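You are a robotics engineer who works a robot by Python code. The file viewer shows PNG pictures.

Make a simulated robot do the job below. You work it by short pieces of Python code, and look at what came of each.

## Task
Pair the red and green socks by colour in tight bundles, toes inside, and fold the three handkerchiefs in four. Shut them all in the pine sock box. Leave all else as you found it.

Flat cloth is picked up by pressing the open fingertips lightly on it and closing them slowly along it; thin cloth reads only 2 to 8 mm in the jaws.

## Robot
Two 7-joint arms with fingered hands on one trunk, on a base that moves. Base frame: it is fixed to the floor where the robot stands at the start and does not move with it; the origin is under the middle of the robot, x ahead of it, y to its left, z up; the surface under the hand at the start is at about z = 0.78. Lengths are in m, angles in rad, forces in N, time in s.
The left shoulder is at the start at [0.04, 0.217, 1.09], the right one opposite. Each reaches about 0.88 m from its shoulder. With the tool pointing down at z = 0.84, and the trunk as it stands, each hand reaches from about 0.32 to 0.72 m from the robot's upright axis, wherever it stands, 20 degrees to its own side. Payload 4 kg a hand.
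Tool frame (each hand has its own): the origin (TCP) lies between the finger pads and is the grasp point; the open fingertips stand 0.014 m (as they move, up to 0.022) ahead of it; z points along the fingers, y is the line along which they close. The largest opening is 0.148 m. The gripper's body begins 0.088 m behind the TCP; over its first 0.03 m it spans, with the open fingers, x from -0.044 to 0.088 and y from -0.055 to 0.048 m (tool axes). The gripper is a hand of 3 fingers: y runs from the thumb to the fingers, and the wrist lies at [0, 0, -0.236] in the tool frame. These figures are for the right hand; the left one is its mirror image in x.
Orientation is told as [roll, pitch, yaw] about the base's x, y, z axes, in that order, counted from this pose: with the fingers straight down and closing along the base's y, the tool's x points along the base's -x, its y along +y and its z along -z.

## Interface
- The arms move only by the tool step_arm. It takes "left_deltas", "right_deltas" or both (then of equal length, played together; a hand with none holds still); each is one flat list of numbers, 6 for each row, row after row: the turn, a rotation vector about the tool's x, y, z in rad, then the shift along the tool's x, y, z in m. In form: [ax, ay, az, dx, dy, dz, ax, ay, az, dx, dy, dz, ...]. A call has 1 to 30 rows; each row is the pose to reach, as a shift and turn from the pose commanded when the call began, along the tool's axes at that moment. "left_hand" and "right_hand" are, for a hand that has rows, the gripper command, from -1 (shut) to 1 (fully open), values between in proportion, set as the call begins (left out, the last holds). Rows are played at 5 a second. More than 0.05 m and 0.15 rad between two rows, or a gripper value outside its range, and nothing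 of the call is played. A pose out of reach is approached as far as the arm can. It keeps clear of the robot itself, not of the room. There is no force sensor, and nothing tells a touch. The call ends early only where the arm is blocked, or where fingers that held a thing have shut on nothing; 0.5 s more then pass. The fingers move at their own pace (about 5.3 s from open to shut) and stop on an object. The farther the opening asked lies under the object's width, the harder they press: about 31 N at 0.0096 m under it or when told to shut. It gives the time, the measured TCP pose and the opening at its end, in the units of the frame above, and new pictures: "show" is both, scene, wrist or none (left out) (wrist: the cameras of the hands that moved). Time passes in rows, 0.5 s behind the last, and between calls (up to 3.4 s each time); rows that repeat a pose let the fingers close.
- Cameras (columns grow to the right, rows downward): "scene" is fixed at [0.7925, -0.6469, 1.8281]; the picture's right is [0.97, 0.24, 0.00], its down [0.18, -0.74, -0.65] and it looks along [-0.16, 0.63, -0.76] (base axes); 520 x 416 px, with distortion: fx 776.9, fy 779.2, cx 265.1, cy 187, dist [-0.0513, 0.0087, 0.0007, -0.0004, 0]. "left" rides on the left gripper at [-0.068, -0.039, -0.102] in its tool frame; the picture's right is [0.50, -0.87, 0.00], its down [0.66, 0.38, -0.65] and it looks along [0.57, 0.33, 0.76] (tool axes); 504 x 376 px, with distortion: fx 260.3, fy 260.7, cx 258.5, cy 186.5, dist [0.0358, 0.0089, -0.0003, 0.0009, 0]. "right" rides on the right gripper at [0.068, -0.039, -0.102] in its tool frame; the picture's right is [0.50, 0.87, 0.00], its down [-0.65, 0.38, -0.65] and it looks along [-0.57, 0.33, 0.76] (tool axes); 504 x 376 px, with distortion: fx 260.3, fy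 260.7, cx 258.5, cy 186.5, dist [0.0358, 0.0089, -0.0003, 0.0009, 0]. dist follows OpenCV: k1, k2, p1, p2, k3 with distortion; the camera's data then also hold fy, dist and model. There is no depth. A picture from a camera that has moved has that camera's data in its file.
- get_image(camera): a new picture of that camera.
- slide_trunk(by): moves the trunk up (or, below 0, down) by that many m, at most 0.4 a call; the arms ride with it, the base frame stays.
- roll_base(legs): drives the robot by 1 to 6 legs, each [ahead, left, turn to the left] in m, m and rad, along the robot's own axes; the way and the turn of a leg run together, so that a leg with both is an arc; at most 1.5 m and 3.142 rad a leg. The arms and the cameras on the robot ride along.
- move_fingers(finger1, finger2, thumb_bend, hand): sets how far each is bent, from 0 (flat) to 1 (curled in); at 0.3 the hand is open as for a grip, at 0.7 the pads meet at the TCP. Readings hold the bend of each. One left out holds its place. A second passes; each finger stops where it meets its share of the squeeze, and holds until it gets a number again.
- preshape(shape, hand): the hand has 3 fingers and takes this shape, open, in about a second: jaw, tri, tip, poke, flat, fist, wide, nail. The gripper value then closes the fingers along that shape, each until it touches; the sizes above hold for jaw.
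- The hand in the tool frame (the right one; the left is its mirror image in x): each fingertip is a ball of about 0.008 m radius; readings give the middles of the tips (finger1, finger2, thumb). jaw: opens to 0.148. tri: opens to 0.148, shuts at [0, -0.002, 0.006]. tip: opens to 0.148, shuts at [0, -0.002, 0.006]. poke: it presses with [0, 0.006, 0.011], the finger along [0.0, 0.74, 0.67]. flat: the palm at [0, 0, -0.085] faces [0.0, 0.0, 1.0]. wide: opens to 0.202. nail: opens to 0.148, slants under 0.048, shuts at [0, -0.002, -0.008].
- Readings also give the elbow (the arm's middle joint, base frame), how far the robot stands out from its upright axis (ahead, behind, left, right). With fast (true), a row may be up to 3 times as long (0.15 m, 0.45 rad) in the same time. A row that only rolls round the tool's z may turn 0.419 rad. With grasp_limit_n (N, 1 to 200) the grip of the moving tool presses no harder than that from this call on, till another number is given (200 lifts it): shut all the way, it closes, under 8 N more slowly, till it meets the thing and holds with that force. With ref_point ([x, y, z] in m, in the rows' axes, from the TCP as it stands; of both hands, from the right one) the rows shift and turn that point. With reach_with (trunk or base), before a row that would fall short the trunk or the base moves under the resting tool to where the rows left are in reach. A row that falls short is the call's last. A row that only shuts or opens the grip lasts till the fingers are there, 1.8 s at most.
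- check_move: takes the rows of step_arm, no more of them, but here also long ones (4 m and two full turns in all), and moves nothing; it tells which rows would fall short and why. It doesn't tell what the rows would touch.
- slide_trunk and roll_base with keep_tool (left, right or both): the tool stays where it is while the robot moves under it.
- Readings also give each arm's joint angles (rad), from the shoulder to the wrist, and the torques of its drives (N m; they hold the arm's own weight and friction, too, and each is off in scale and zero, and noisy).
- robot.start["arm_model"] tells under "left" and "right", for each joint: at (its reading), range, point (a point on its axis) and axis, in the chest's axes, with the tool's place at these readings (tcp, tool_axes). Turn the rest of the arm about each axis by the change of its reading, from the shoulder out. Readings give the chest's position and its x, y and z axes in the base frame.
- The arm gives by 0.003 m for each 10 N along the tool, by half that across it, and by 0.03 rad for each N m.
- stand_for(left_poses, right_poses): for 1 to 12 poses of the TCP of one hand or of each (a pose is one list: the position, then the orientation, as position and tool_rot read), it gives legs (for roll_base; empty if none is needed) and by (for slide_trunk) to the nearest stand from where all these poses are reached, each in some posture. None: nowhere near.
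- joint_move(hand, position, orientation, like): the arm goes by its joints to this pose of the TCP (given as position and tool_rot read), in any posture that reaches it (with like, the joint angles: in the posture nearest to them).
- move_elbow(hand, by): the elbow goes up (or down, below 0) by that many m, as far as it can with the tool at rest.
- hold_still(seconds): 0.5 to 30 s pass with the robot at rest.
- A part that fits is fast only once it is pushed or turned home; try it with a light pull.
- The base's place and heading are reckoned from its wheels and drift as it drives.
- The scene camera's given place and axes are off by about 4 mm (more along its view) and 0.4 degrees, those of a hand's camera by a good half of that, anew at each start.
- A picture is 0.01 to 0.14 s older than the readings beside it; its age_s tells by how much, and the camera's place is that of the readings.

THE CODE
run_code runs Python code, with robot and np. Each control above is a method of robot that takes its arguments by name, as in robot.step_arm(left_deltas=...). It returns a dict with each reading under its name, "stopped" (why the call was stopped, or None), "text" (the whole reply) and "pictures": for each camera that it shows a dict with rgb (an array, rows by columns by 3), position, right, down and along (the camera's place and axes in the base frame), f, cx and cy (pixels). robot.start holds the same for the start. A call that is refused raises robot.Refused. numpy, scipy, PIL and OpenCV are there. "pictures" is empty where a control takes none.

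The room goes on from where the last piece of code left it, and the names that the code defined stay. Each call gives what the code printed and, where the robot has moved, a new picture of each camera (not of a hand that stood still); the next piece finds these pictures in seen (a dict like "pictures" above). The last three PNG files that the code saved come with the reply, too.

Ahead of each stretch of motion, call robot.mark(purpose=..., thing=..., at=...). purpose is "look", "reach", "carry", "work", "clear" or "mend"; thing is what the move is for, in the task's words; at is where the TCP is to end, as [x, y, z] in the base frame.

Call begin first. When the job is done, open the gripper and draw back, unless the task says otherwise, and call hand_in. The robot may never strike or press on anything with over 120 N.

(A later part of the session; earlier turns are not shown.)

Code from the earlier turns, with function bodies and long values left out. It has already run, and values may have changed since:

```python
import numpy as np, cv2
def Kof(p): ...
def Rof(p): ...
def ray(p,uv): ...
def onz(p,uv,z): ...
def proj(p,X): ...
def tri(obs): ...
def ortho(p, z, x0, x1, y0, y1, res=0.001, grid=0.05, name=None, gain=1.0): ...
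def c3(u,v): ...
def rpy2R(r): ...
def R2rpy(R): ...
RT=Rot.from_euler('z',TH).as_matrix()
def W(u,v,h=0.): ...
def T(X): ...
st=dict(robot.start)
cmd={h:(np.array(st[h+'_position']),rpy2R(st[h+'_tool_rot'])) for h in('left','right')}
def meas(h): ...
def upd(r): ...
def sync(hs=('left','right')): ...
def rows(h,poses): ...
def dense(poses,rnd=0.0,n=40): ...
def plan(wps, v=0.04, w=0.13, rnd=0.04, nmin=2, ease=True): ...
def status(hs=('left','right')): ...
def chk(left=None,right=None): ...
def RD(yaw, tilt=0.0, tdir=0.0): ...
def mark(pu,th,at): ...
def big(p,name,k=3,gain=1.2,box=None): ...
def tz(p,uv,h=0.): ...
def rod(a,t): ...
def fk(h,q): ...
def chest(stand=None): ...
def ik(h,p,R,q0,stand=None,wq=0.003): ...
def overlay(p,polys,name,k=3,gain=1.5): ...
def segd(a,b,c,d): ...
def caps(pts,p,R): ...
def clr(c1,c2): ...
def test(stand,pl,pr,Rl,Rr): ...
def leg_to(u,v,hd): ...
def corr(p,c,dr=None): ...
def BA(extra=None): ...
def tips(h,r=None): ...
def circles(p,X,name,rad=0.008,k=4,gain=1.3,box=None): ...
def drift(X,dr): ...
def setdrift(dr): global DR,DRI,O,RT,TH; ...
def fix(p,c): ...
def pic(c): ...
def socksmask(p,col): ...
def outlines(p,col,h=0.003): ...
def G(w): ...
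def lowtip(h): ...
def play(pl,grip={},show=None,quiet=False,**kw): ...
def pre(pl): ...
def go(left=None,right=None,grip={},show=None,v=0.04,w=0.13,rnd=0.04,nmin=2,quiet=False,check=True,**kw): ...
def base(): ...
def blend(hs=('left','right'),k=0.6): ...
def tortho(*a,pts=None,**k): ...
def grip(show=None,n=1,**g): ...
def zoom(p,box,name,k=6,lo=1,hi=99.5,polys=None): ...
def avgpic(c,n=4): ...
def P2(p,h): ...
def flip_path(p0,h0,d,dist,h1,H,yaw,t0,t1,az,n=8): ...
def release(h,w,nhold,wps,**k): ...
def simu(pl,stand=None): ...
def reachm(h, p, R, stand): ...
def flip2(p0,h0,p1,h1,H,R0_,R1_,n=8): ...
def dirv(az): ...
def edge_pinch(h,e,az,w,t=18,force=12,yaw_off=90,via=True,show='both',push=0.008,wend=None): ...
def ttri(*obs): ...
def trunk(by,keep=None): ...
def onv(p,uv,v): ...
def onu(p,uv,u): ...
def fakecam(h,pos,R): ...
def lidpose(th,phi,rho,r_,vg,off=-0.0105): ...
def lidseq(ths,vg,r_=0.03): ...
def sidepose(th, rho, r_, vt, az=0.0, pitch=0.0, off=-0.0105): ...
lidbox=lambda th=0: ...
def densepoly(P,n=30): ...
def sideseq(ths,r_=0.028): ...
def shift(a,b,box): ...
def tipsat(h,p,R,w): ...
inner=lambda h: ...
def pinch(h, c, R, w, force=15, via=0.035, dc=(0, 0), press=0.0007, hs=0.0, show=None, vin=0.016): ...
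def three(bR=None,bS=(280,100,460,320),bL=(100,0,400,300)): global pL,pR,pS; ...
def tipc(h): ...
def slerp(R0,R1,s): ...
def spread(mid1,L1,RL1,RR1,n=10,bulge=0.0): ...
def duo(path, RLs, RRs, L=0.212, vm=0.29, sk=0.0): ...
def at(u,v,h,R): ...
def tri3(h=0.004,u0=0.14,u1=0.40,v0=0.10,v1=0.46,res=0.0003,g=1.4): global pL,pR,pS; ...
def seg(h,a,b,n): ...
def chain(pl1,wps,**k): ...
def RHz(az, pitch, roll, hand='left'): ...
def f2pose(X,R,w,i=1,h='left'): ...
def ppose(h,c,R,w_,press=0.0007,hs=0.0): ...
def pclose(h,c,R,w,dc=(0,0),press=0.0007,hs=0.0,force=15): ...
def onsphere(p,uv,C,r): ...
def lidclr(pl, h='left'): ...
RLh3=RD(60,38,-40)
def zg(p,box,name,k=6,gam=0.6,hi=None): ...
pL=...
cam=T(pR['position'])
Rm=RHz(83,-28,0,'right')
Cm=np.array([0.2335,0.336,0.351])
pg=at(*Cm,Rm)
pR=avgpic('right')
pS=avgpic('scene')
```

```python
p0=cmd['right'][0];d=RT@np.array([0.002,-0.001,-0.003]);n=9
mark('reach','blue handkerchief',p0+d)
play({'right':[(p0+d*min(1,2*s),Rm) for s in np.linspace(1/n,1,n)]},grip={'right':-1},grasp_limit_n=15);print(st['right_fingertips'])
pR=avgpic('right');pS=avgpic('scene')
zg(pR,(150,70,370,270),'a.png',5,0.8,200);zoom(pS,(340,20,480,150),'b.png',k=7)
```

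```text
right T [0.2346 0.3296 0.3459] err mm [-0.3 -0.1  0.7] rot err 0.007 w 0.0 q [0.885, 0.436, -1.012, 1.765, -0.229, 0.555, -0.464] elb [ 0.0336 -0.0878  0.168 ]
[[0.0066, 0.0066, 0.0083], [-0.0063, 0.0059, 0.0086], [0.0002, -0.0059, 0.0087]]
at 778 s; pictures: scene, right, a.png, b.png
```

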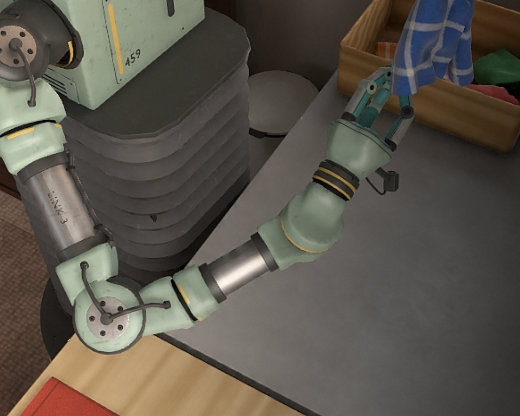

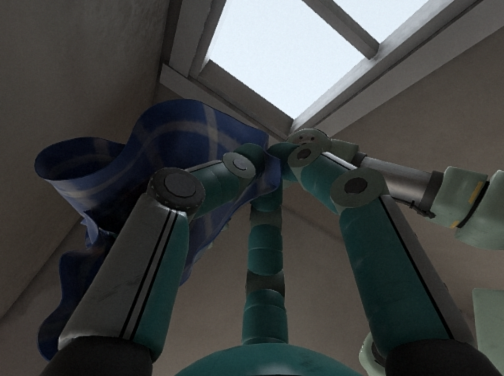

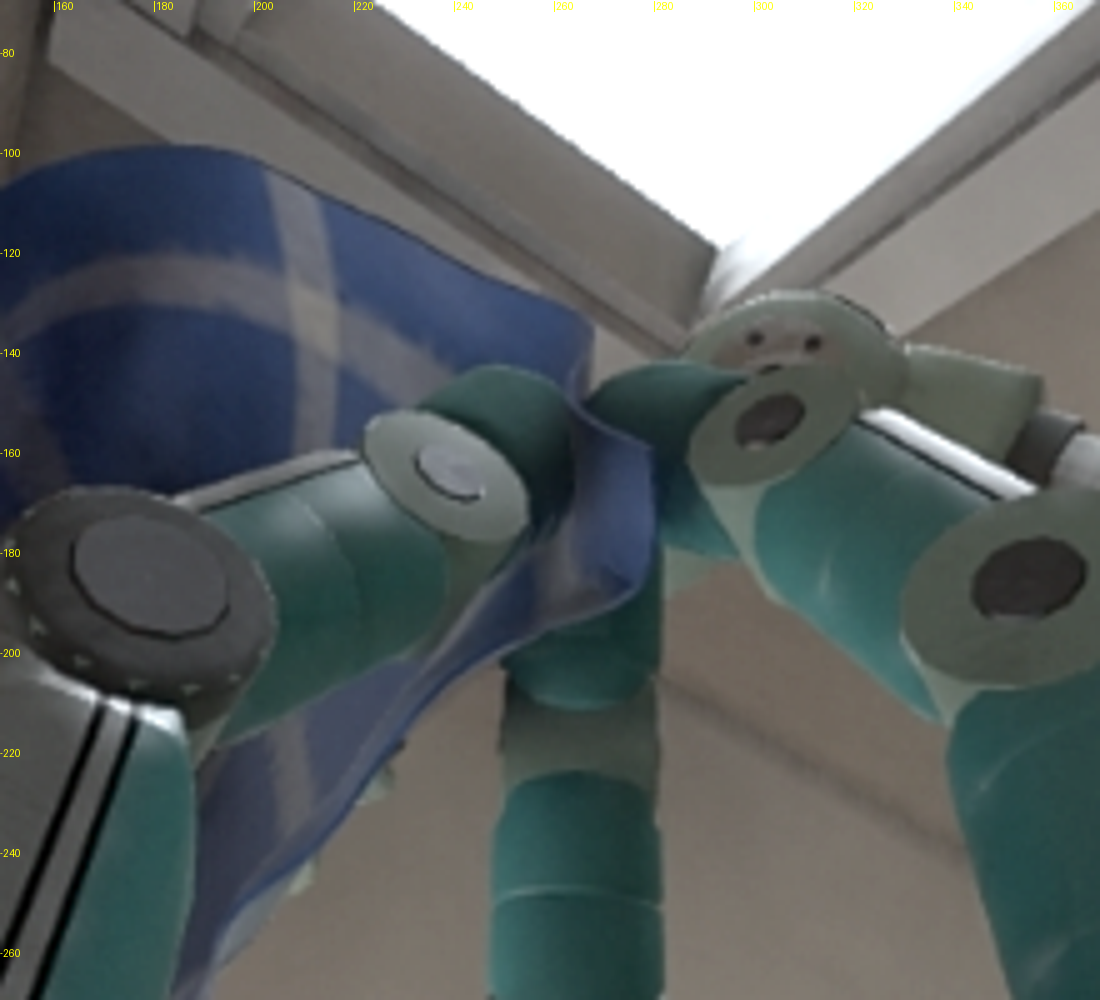

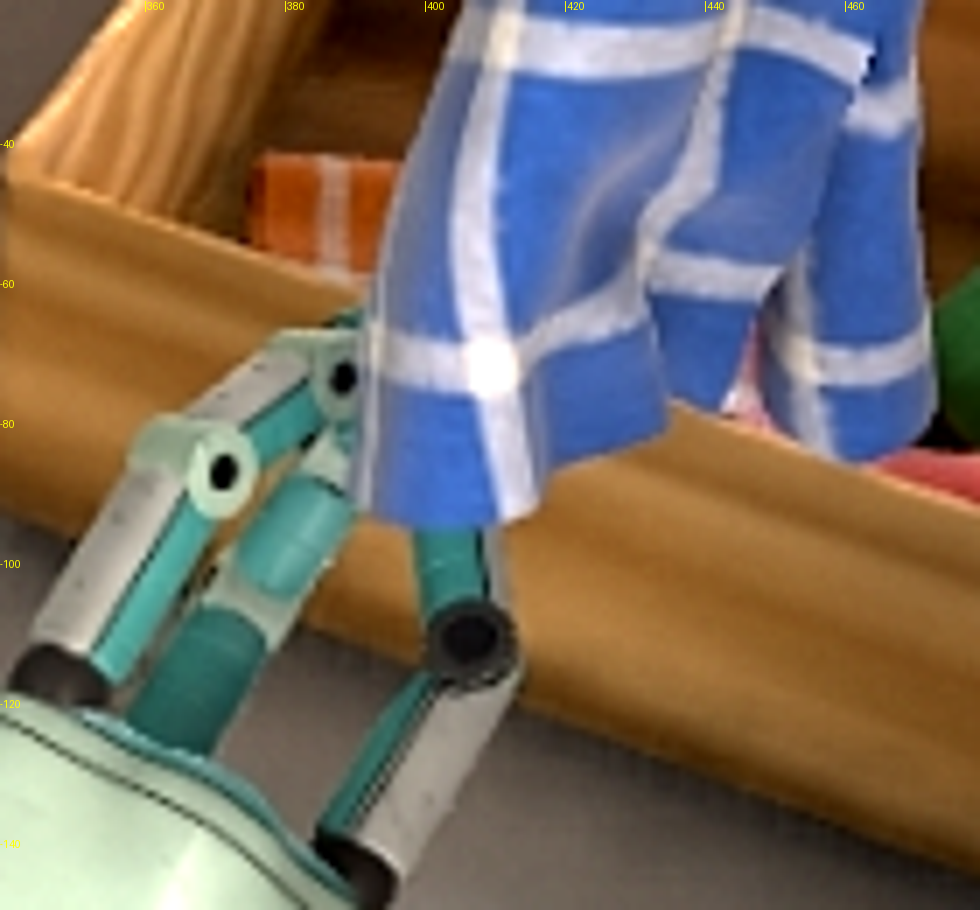

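```python
RH2=RD(95,14,70)
wl=[at(0.29,0.365,0.565,RLh3),at(0.285,0.43,0.50,RD(66,38,-48)),at(0.28,0.455,0.40,RD(74,38,-55)),at(0.275,0.42,0.29,RD(84,45,-62))]
wr_=[at(0.24,0.285,0.35,RHz(83,-14,0,'right')),at(0.25,0.235,0.37,RHz(83,18,0,'right')),at(0.26,0.205,0.40,RD(87,42,78)),at(0.265,0.205,0.42,RH2)]
pl=plan({'left':wl,'right':wr_},v=0.025,w=0.11,rnd=0.04)
def dists(pl): return [round(float(np.linalg.norm((a[0]+0.006*a[1][:,2])-(b[0]+0.006*b[1][:,2]))),3) for a,b in zip(pl['left'],pl['right'])]
ok=pre(pl);print(ok,len(pl['left']),dists(pl));simu(pl)
```

```text
True 20 [0.256, 0.246, 0.237, 0.23, 0.227, 0.225, 0.225, 0.226, 0.228, 0.23, 0.232, 0.234, 0.238, 0.241, 0.243, 0.242, 0.242, 0.245, 0.249, 0.251]
[(0, 0, 270), (0, 0, 265), (0, 0, 264), (0, 0, 263), (0, 0, 260), (0, 0, 258), (0, 0, 257), (0, 0, 257), (0, 0, 256), (0, 0, 254), (0, 0, 252), (0, 0, 249), (0, 0, 247), (0, 0, 244), (0, 0, 240), (0, 0, 234), (0, 0, 228), (0, 0, 225), (0, 0, 225), (0, 0, 225)]
{'left': array([ 1.6398,  1.074 , -1.3596,  1.9991, -1.708 ,  1.1961,  0.5871]), 'right': array([ 2.4227,  0.2167, -2.1852,  1.2548, -1.0398,  1.6198,  0.0963])}
at 778 s; pictures: scene
```

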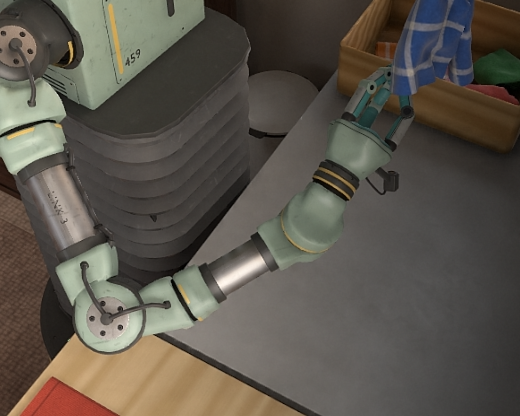

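```python
mark('work','blue handkerchief',wr_[-1][0]);play(pl)
three(bR=(60,0,460,300),bS=(300,0,520,260),bL=(80,0,420,280))
```

```text
left T [0.273  0.4243 0.2948] err mm [0.2 0.5 0.6] rot err 0.003 w 0.0 q [1.646, 1.08, -1.368, 2.021, -1.717, 1.189, 0.609] elb [0.0284 0.7883 0.392 ]
right T [0.2646 0.204  0.4267] err mm [0.2 0.3 0.9] rot err 0.004 w 0.0 q [2.436, 0.232, -2.187, 1.297, -1.031, 1.588, 0.124] elb [ 0.0128 -0.0147  0.635 ]
at 783 s; pictures: scene, right, left, a.png, b.png, c.png
```

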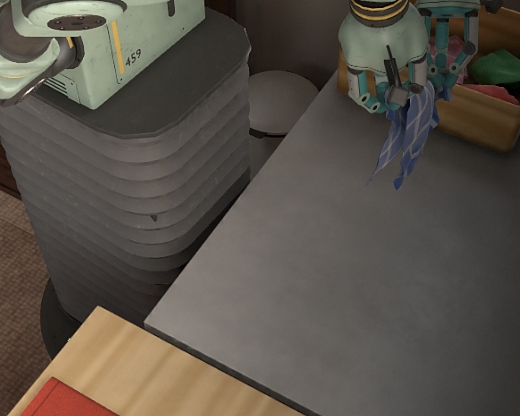

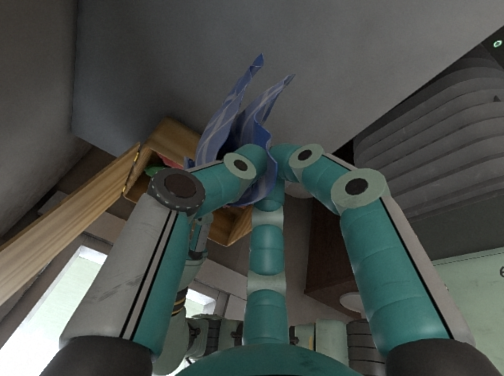

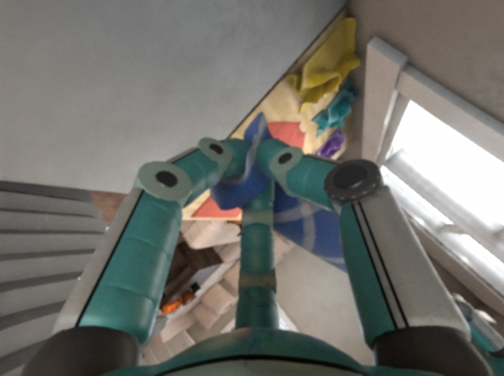

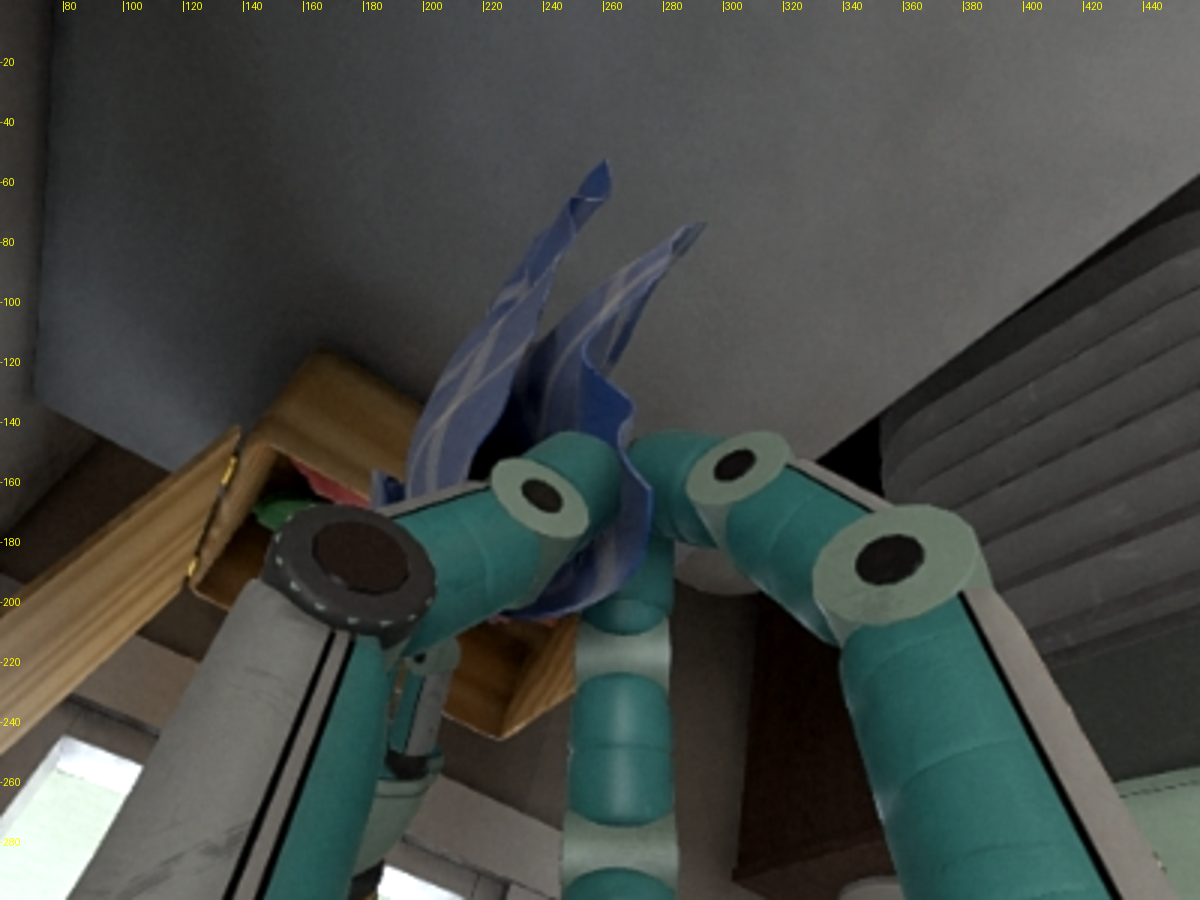

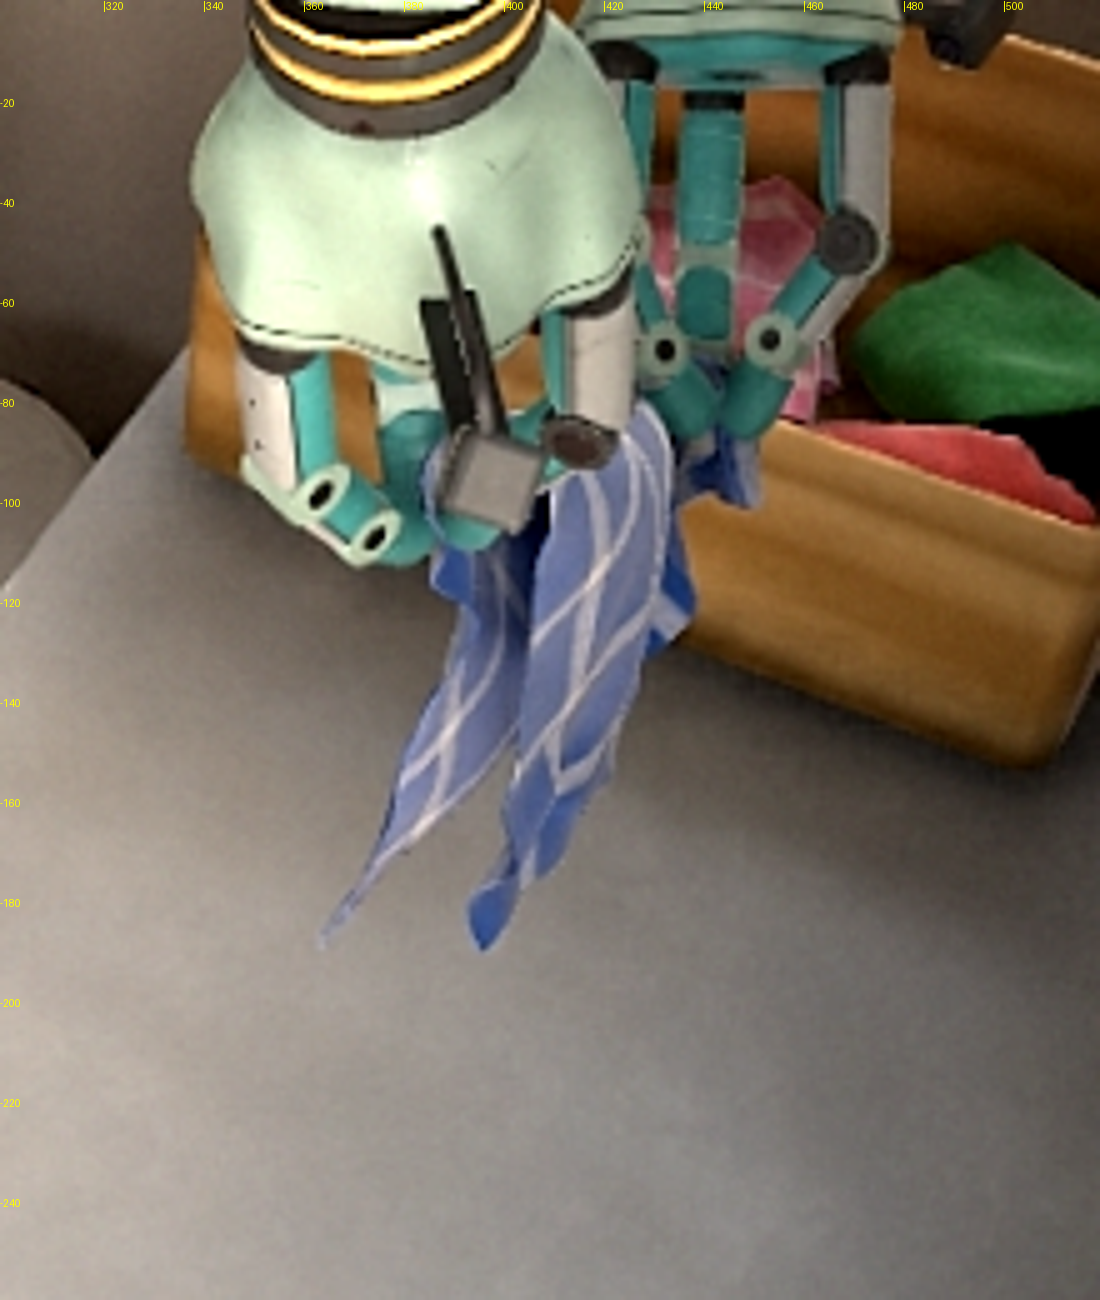

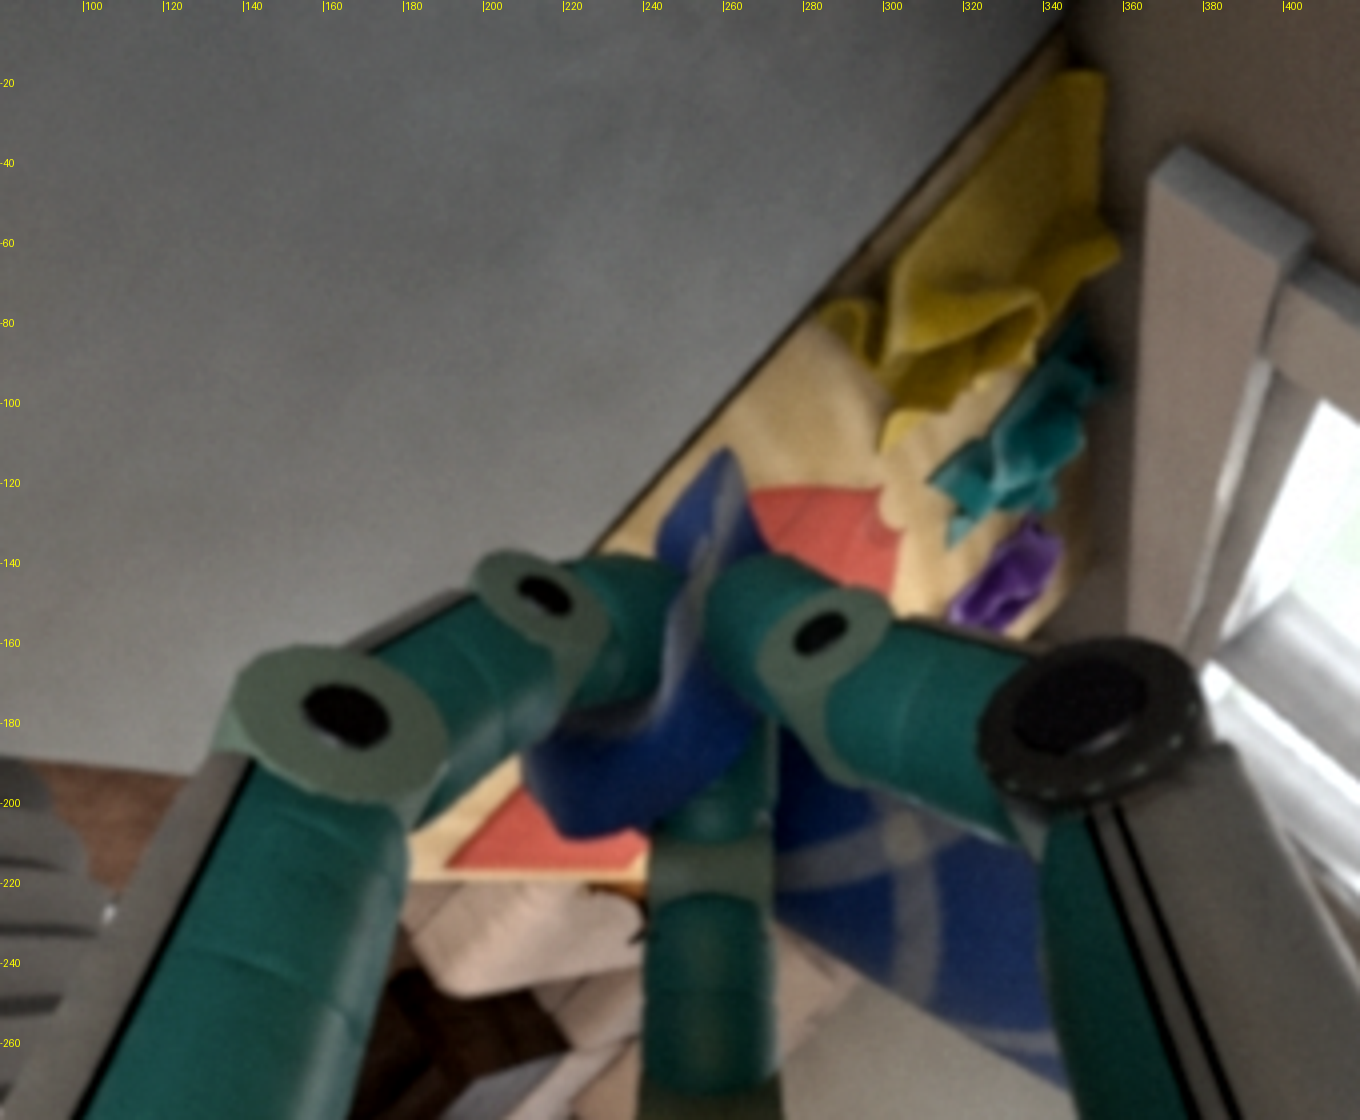

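```python
Rl=cmd['left'][1];Rr=cmd['right'][1]
pl1={'left':seg('left',cmd['left'],at(0.272,0.395,0.255,Rl),7),'right':[cmd['right']]*7}
RLw=RHz(-60,15,0)
RRw=RD(-15,14,60)
pl=chain(pl1,{'left':[at(0.24,0.40,0.235,RD(100,60,-62)),at(0.185,0.365,0.205,RLw)],'right':[at(0.268,0.205,0.42,RD(40,14,65)),at(0.27,0.205,0.42,RRw)]},v=0.025,w=0.11,rnd=0.03)
ok=pre(pl);print(ok,len(pl['left']));simu(pl)
if ok:
    mark('reach','blue handkerchief',W(0.185,0.365,0.205));play(pl,grip={'left':G(0.045)})
    three(bR=(100,0,420,260),bS=(270,60,460,330),bL=(100,40,420,320))
```

```text
True 27
[(0, 0, 224), (0, 0, 224), (0, 0, 223), (0, 0, 223), (0, 0, 222), (0, 0, 222), (0, 0, 222), (0, 0, 224), (0, 0, 227), (0, 0, 232), (0, 0, 236), (0, 0, 241), (0, 0, 246), (0, 0, 250), (0, 0, 254), (0, 0, 258), (0, 0, 261), (0, 0, 265), (0, 0, 269), (0, 0, 272), (0, 0, 275), (0, 0, 279), (0, 0, 282), (0, 0, 285), (0, 0, 289), (0, 0, 292), (0, 0, 293)]
{'left': array([ 0.7046,  1.2003, -0.9934,  2.4373, -2.5419,  0.4162,  1.9781]), 'right': array([ 2.5688,  0.0816, -2.5256,  1.2719, -0.6619,  1.4562,  1.8575])}
left T [0.1823 0.37   0.2072] err mm [ 0.2 -0.   0.6] rot err 0.004 w 0.0465 q [0.719, 1.206, -1.026, 2.449, -2.609, 0.414, 2.035] elb [-0.0532  0.8191  0.265 ]
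right T [0.2685 0.2037 0.4267] err mm [-0.8  0.2  0.9] rot err 0.003 w 0.0 q [2.449, 0.229, -2.194, 1.312, -1.044, 1.55, 2.068] elb [ 0.0093 -0.0136  0.637 ]
at 791 s; pictures: scene, right, left, a.png, b.png, c.png
```

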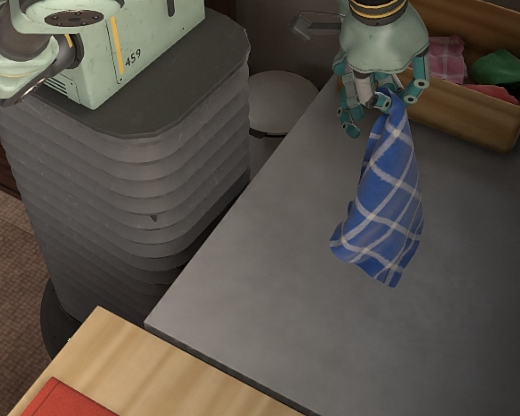

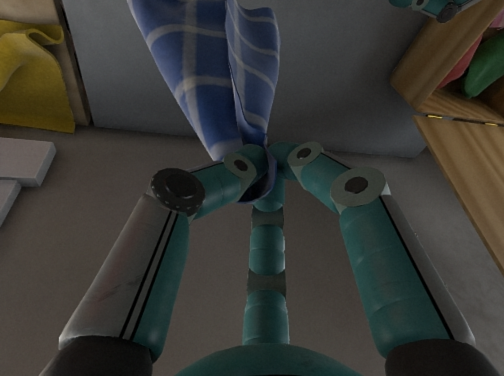

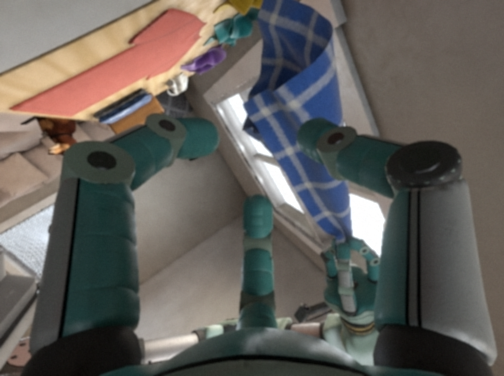

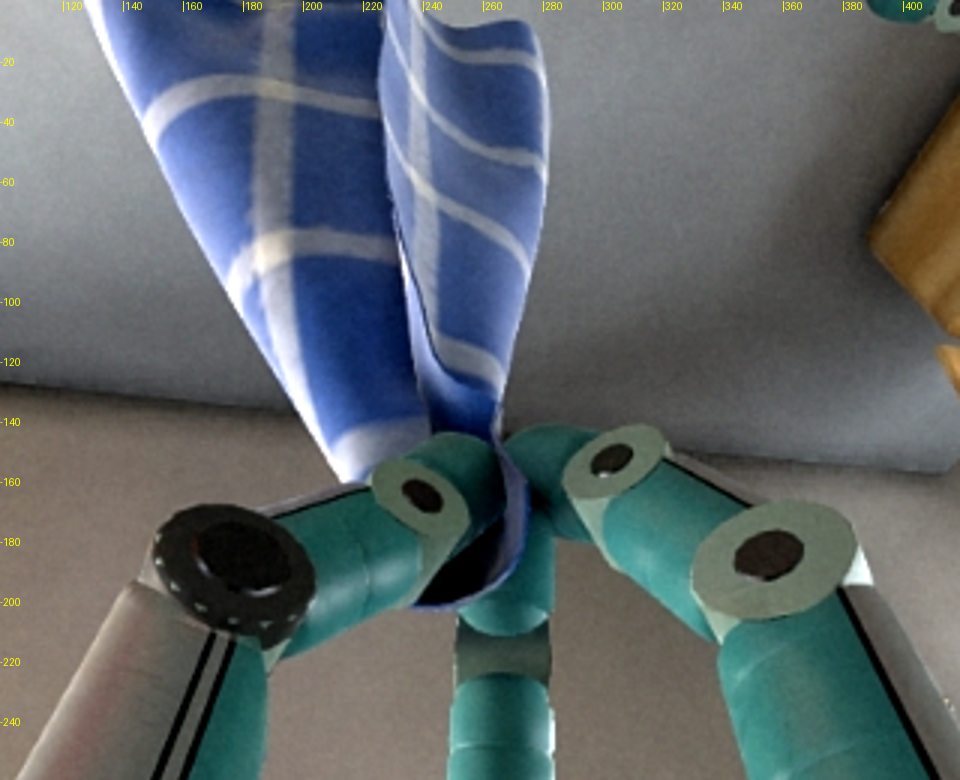

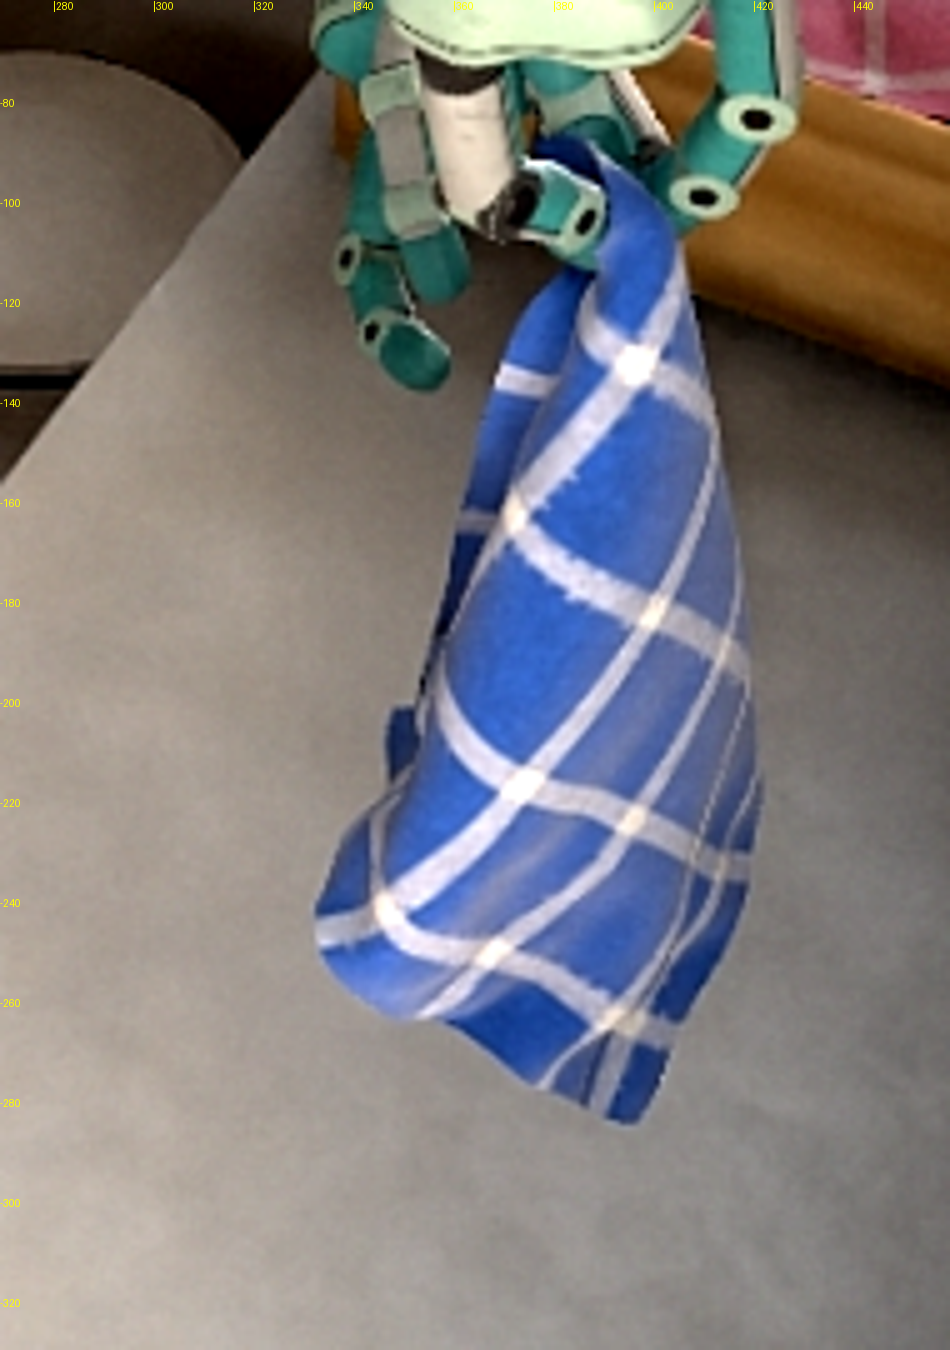

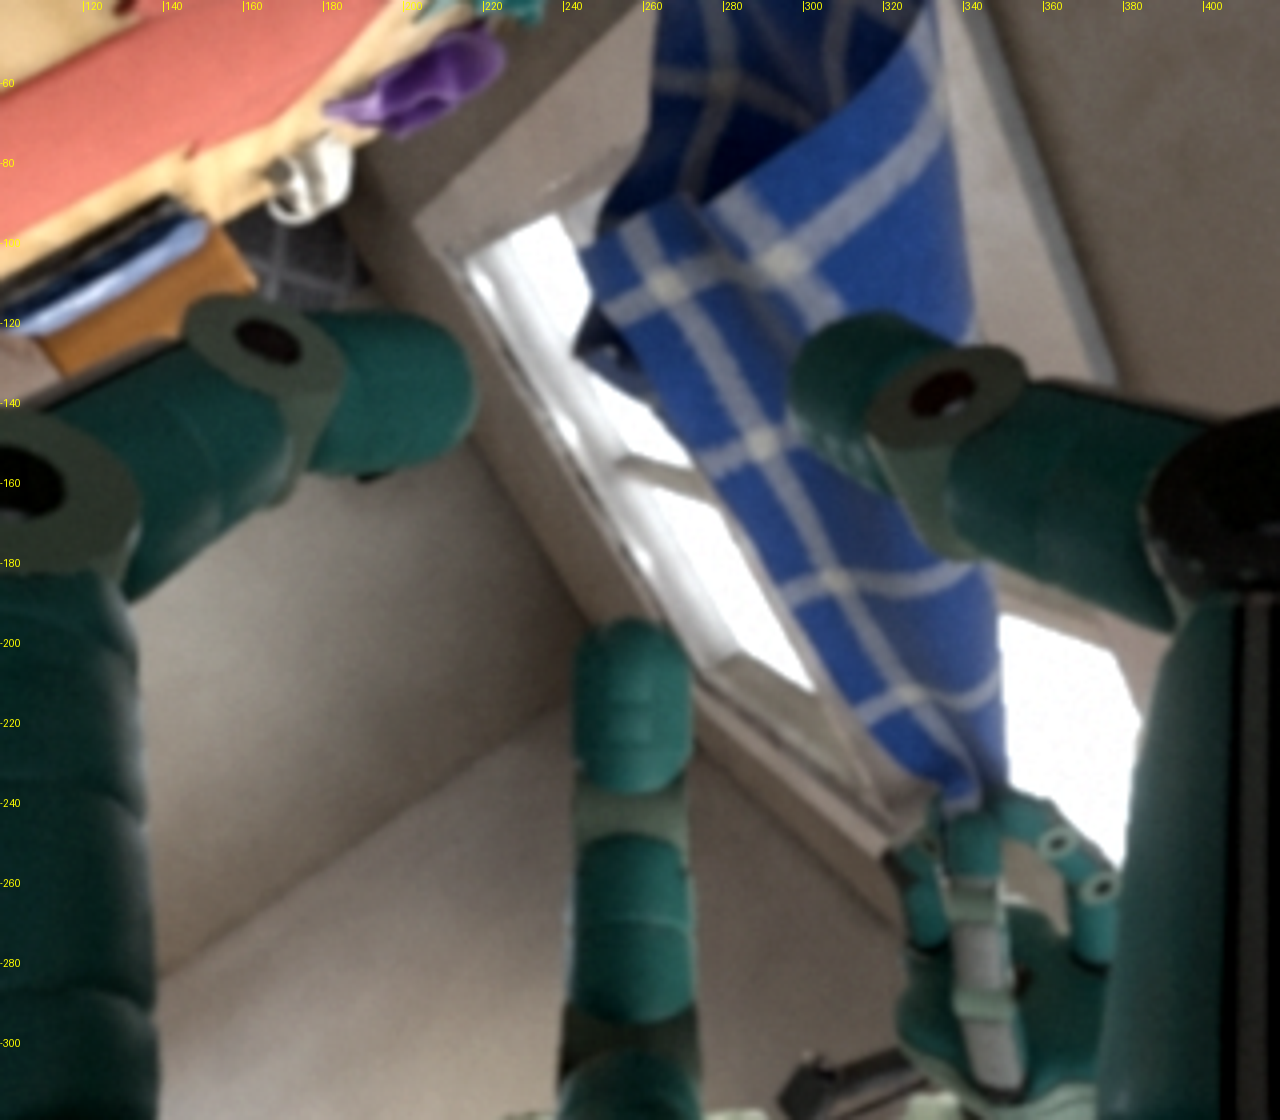

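```python
pR=avgpic('right');pL=avgpic('left');pS=avgpic('scene')
for n,a,b in [('D',(244,102),(347,201)),('D',(244,102),(346,212)),('st2',(276,156),(361,164)),('st3',(296,190),(368,135)),('st2b',(276,156),(352,200))]:
    print(n,end=' ');ttri((pL,a),(pS,b))
for n,a,b in [('x3',(308,184),(237,62)),('x2',(290,151),(238,32)),('x1',(266,111),(237,3)),('x4',(326,213),(243,113)),('x12',(295,104),(262,19))]:
    print(n,end=' ');ttri((pL,a),(pR,b))
for h in (0.17,0.19,0.21,0.23):
    X=tz(pL,(244,102),h);Xw=W(X[0],X[1],h);print(X.round(4),'dist',round(np.linalg.norm(Xw-tipc('right')),3),proj(pS,Xw[None]).round(0),proj(pR,Xw[None]).round(0))
zg(pL,(220,0,360,200),'a.png',6,0.8,220);zoom(pR,(190,0,300,140),'c.png',k=8);zoom(pS,(320,150,400,270),'b.png',k=9)
```

```text
D [0.2273 0.2315 0.1834] [array([-5.9,  4.1]), array([4.7, 1.1])]
D [0.2342 0.2114 0.1844] [array([-4.7,  3.2]), array([4.1, 0.9])]
st2 [0.2269 0.2572 0.2393] [array([-2. ,  1.3]), array([1.6, 0.4])]
st3 [0.2195 0.2887 0.266 ] [array([-1.5,  0.9]), array([1.1, 0.2])]
st2b [0.2522 0.1708 0.2657] [array([-1.8,  1.1]), array([2.1, 0.5])]
x3 [0.265  0.2054 0.31  ] [array([0.9, 0. ]), array([-0.6, -1.6])]
x2 [0.2618 0.2122 0.2582] [array([ 1.1, -0.1]), array([-0.4, -1.8])]
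x1 [0.2558 0.2173 0.2037] [array([ 0.4, -0.1]), array([-0.1, -0.6])]
x4 [0.2712 0.2026 0.3643] [array([2.4, 0.6]), array([-2.5, -4.5])]
x12 [0.2683 0.2484 0.2065] [array([-5.8,  0.8]), array([1.3, 6.2])]
[0.1692 0.4578 0.17  ] dist 0.37 [[378. 101.]] [[466. -49.]]
[0.2697 0.11   0.19  ] dist 0.249 [[341. 272.]] [[118. -19.]]
[ 0.3701 -0.2379  0.21  ] dist 0.5 [[281. 546.]] [[-752.  -73.]]
[ 0.4705 -0.5858  0.23  ] dist 0.838 [[ 172. 1031.]] [[-17200.  -1038.]]
at 791 s; pictures: a.png, c.png, b.png
```

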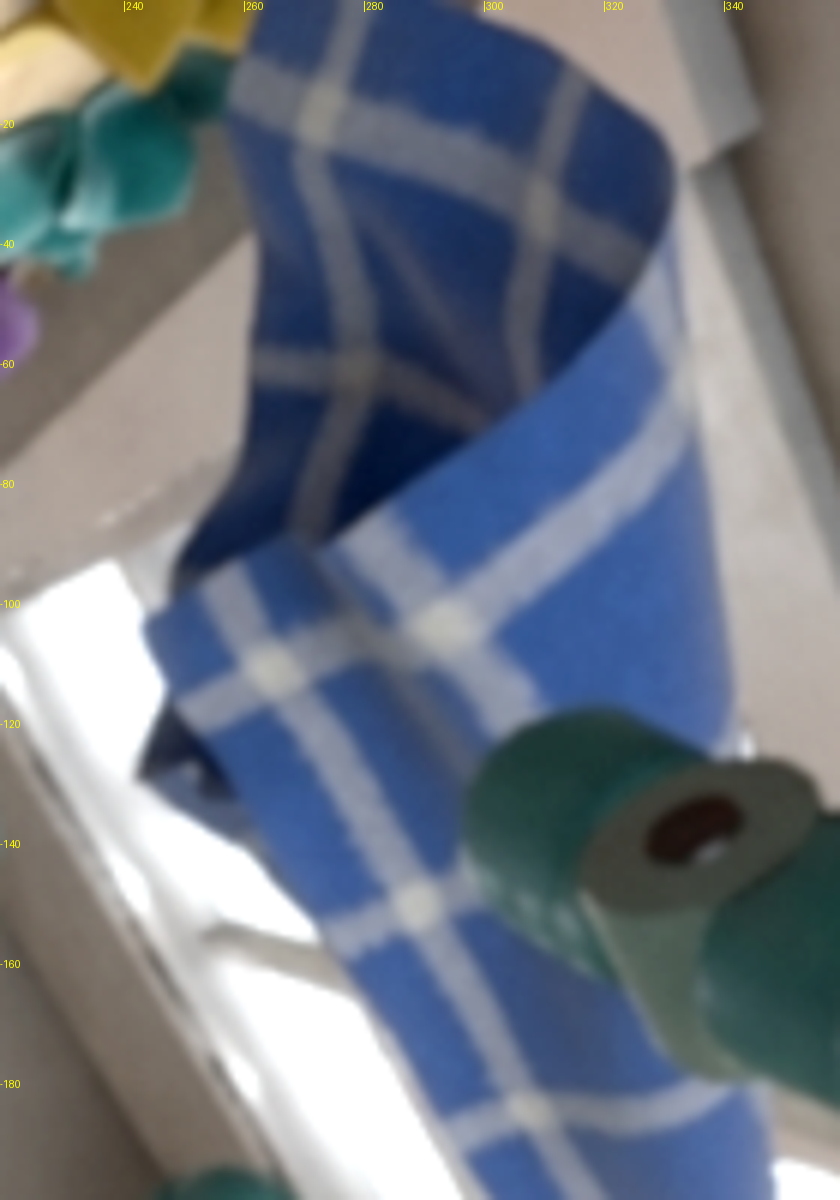

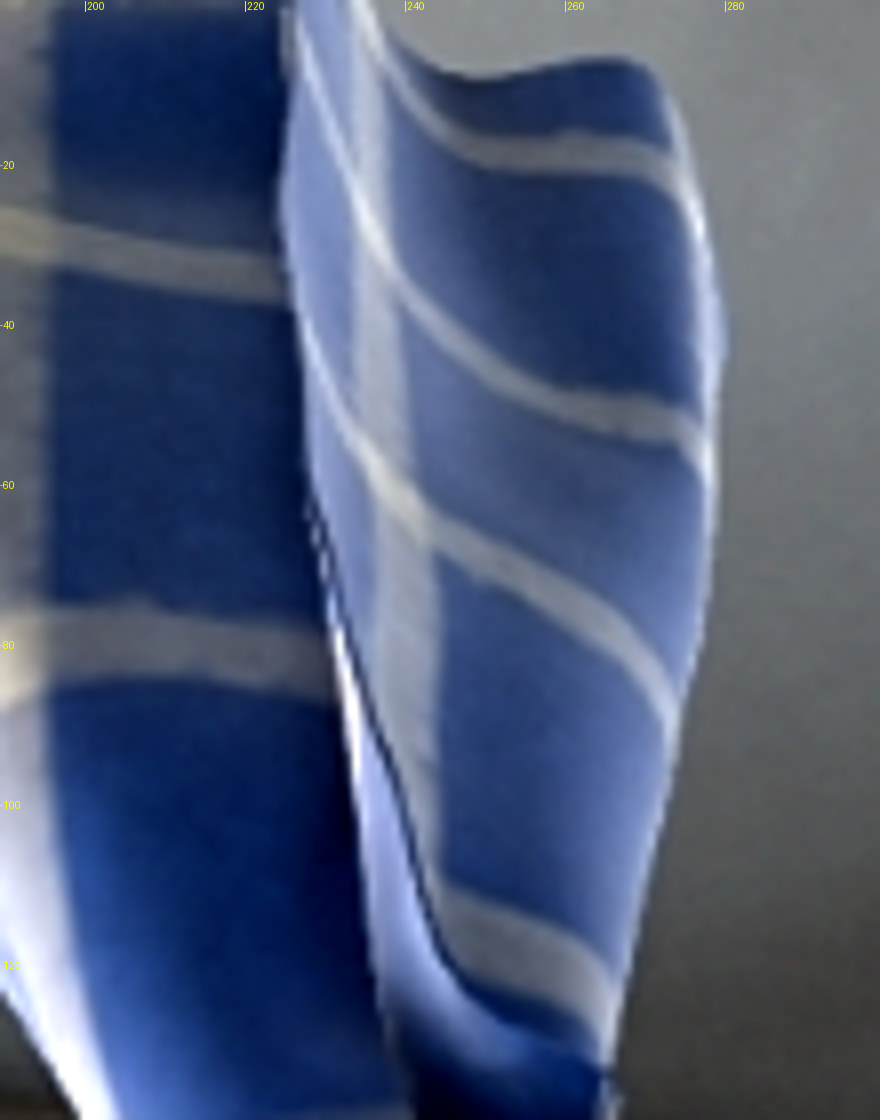

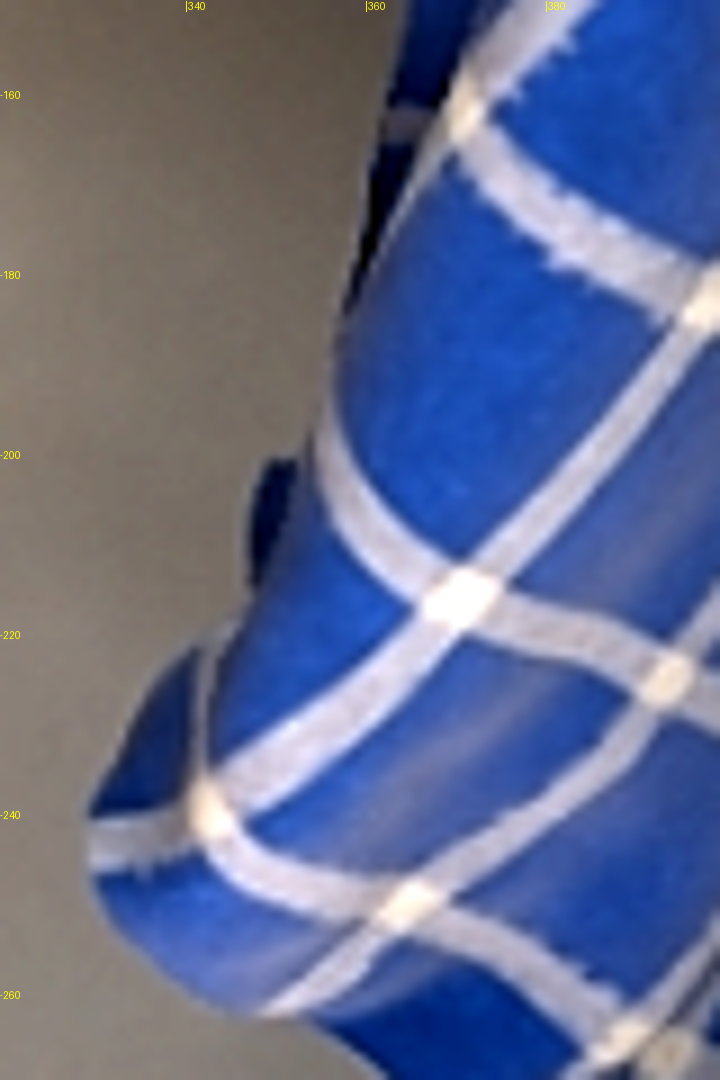

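```python
for n,a,b in [('B?',(243,128),(347,201)),('B?',(243,128),(346,212)),('B?',(243,128),(329,245)),('B?',(252,128),(350,201)),('st',(260,60),(350,262)),('x',(280,60),(364,250)),('xA',(272,19),(393,264)),('x2A',(310,35),(394,262))]:
    print(n,end=' ');ttri((pL,a),(pS,b))
for n,a,b in [('st3',(296,190),(227,36)),('st2',(276,156),(226,4)),('x12',(293,104),(274,21)),('x12b',(293,104),(250,18))]:
    print(n,end=' ');ttri((pL,a),(pR,b))
for n,a,b in [('Bx1',(396,133),(187,83)),('Bx2',(372,162),(190,30)),('Bx3',(400,181),(150,42))]:
    print(n,end=' ');ttri((pS,a),(pR,b))
for px in [(347,201),(346.5,212),(329,245),(342,240),(371,216)]:
    print(px)
    for h in (0.19,0.21,0.23,0.25,0.27):
        X=tz(pS,px,h);Xw=W(X[0],X[1],h);print('  ',X.round(4),'dist',round(np.linalg.norm(Xw-tipc('right')),3),proj(pL,Xw[None]).round(0),proj(pR,Xw[None]).round(0))
```

```text
B? [0.2263 0.2119 0.2062] [array([ 0.7, -0.5]), array([-0.6, -0.2])]
B? [0.2328 0.1911 0.2089] [array([ 1.7, -1.3]), array([-1.8, -0.6])]
B? [0.2446 0.1227 0.2187] [array([-0.9,  0.7]), array([1.2, 0.4])]
B? [0.2335 0.2099 0.2119] [array([-0.8,  0.6]), array([0.7, 0.2])]
st [0.2795 0.1617 0.1549] [array([-12.5,   7. ]), array([12.2,  0.9])]
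x [0.2904 0.185  0.1654] [array([-14.7,   6.9]), array([12.9, -0.2])]
xA [0.3137 0.1997 0.129 ] [array([-0.2,  0.1]), array([ 0.2, -0. ])]
x2A [0.3316 0.1947 0.1579] [array([-15.2,   5.2]), array([12. , -2.1])]
st3 [0.2495 0.1952 0.3114] [array([-0.,  0.]), array([0., 0.])]
st2 [0.2461 0.1994 0.2568] [array([-0.4,  0.1]), array([0.1, 0.7])]
x12 [0.2645 0.2601 0.2049] [array([-2.3,  0.3]), array([0.5, 2.4])]
x12b [0.271  0.2361 0.2071] [array([-6.6,  1. ]), array([1.7, 7.5])]
Bx1 [0.2709 0.1811 0.3787] [array([-16.2,   7.4]), array([21.2, 34.3])]
Bx2 [0.255  0.1768 0.3304] [array([-9.5,  2.9]), array([10.5, 20.7])]
Bx3 [0.2847 0.1604 0.3227] [array([-21.8,   5.7]), array([22.8, 41. ])]
(347, 201)
   [0.2225 0.2248 0.19  ] dist 0.236 [[236. 115.]] [[250. -43.]]
   [0.2283 0.2091 0.21  ] dist 0.214 [[246. 130.]] [[235. -35.]]
   [0.2341 0.1934 0.23  ] dist 0.194 [[255. 142.]] [[218. -26.]]
   [0.24   0.1777 0.25  ] dist 0.175 [[263. 152.]] [[199. -15.]]
   [0.2458 0.162  0.27  ] dist 0.158 [[270. 162.]] [[178.  -4.]]
(346.5, 212)
   [0.2306 0.2062 0.19  ] dist 0.233 [[238. 112.]] [[229. -38.]]
   [0.2363 0.191  0.21  ] dist 0.213 [[248. 126.]] [[213. -30.]]
   [0.2419 0.1757 0.23  ] dist 0.194 [[256. 138.]] [[196. -21.]]
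   [0.2476 0.1605 0.25  ] dist 0.177 [[263. 148.]] [[176. -10.]]
   [0.2532 0.1452 0.27  ] dist 0.162 [[269. 158.]] [[154.   1.]]
(329, 245)
   [0.235  0.1423 0.19  ] dist 0.241 [[229. 113.]] [[155. -58.]]
   [0.2405 0.1285 0.21  ] dist 0.225 [[238. 125.]] [[135. -49.]]
   [0.2461 0.1147 0.23  ] dist 0.212 [[245. 135.]] [[113. -40.]]
   [0.2516 0.101  0.25  ] dist 0.2 [[252. 144.]] [[ 87. -30.]]
   [0.2572 0.0872 0.27  ] dist 0.191 [[259. 153.]] [[ 58. -19.]]
(342, 240)
   [0.2467 0.1587 0.19  ] dist 0.236 [[239. 108.]] [[175. -33.]]
   [0.252  0.1446 0.21  ] dist 0.219 [[248. 120.]] [[157. -24.]]
   [0.2573 0.1304 0.23  ] dist 0.205 [[255. 131.]] [[137. -15.]]
   [0.2626 0.1163 0.25  ] dist 0.192 [[261. 141.]] [[115.  -5.]]
   [0.2678 0.1021 0.27  ] dist 0.182 [[267. 150.]] [[89.  7.]]
(371, 216)
   [0.2639 0.2168 0.19  ] dist 0.23 [[266.  95.]] [[233.   7.]]
   [0.2688 0.2013 0.21  ] dist 0.21 [[273. 111.]] [[219.  16.]]
   [0.2737 0.1858 0.23  ] dist 0.191 [[279. 124.]] [[204.  25.]]
   [0.2785 0.1703 0.25  ] dist 0.174 [[285. 136.]] [[187.  36.]]
   [0.2834 0.1548 0.27  ] dist 0.159 [[289. 147.]] [[167.  47.]]
at 791 s; pictures: none, as the robot has not moved
```

```python
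Rb=RHz(-55,8,0)
Cb=np.array([0.231,0.197,0.221])
pg=at(*Cb,Rb);print(T(tipsat('left',*pg,0.034)))
hv=(pg[0]-0.05*Rb[:,2],Rb)
pl=plan({'left':[hv]},v=0.025,w=0.1)
ok=pre(pl);simu(pl)
q=np.array(st['left_joint angles'])
for p,R in pl['left']+[pg]: q,er,pts=ik('left',p,R,q,None)
print(q.round(2),T(pts[3]).round(3),T(pts[5]).round(3));lidclr(pl)
```

```text
[[0.219  0.1923 0.1996]
 [0.2225 0.1874 0.2424]
 [0.2515 0.2113 0.221 ]]
[(0, 0, 288), (0, 0, 277), (0, 0, 262), (0, 0, 249), (0, 0, 236), (0, 0, 223), (1, 0, 215), (3, 0, 211)]
{'left': array([ 0.3135,  0.2311, -0.3556,  2.4304, -2.8223,  1.3381,  1.1514]), 'right': array([ 2.4362,  0.2119, -2.1983,  1.2671, -1.0455,  1.5816,  2.0351])}
[ 0.38  0.17 -0.43  2.27 -2.82  1.24  1.14] [-0.032  0.533  0.044] [0.102 0.4   0.25 ]
[(255, 89, 0), (263, 69, 0), (274, 43, 0), (285, 8, 0), (296, -27, 0), (308, -27, 0), (316, 4, 1), (318, 24, 3)]
[ 0.31  0.23 -0.36  2.43 -2.82  1.34  1.15]
at 791 s; pictures: scene
```

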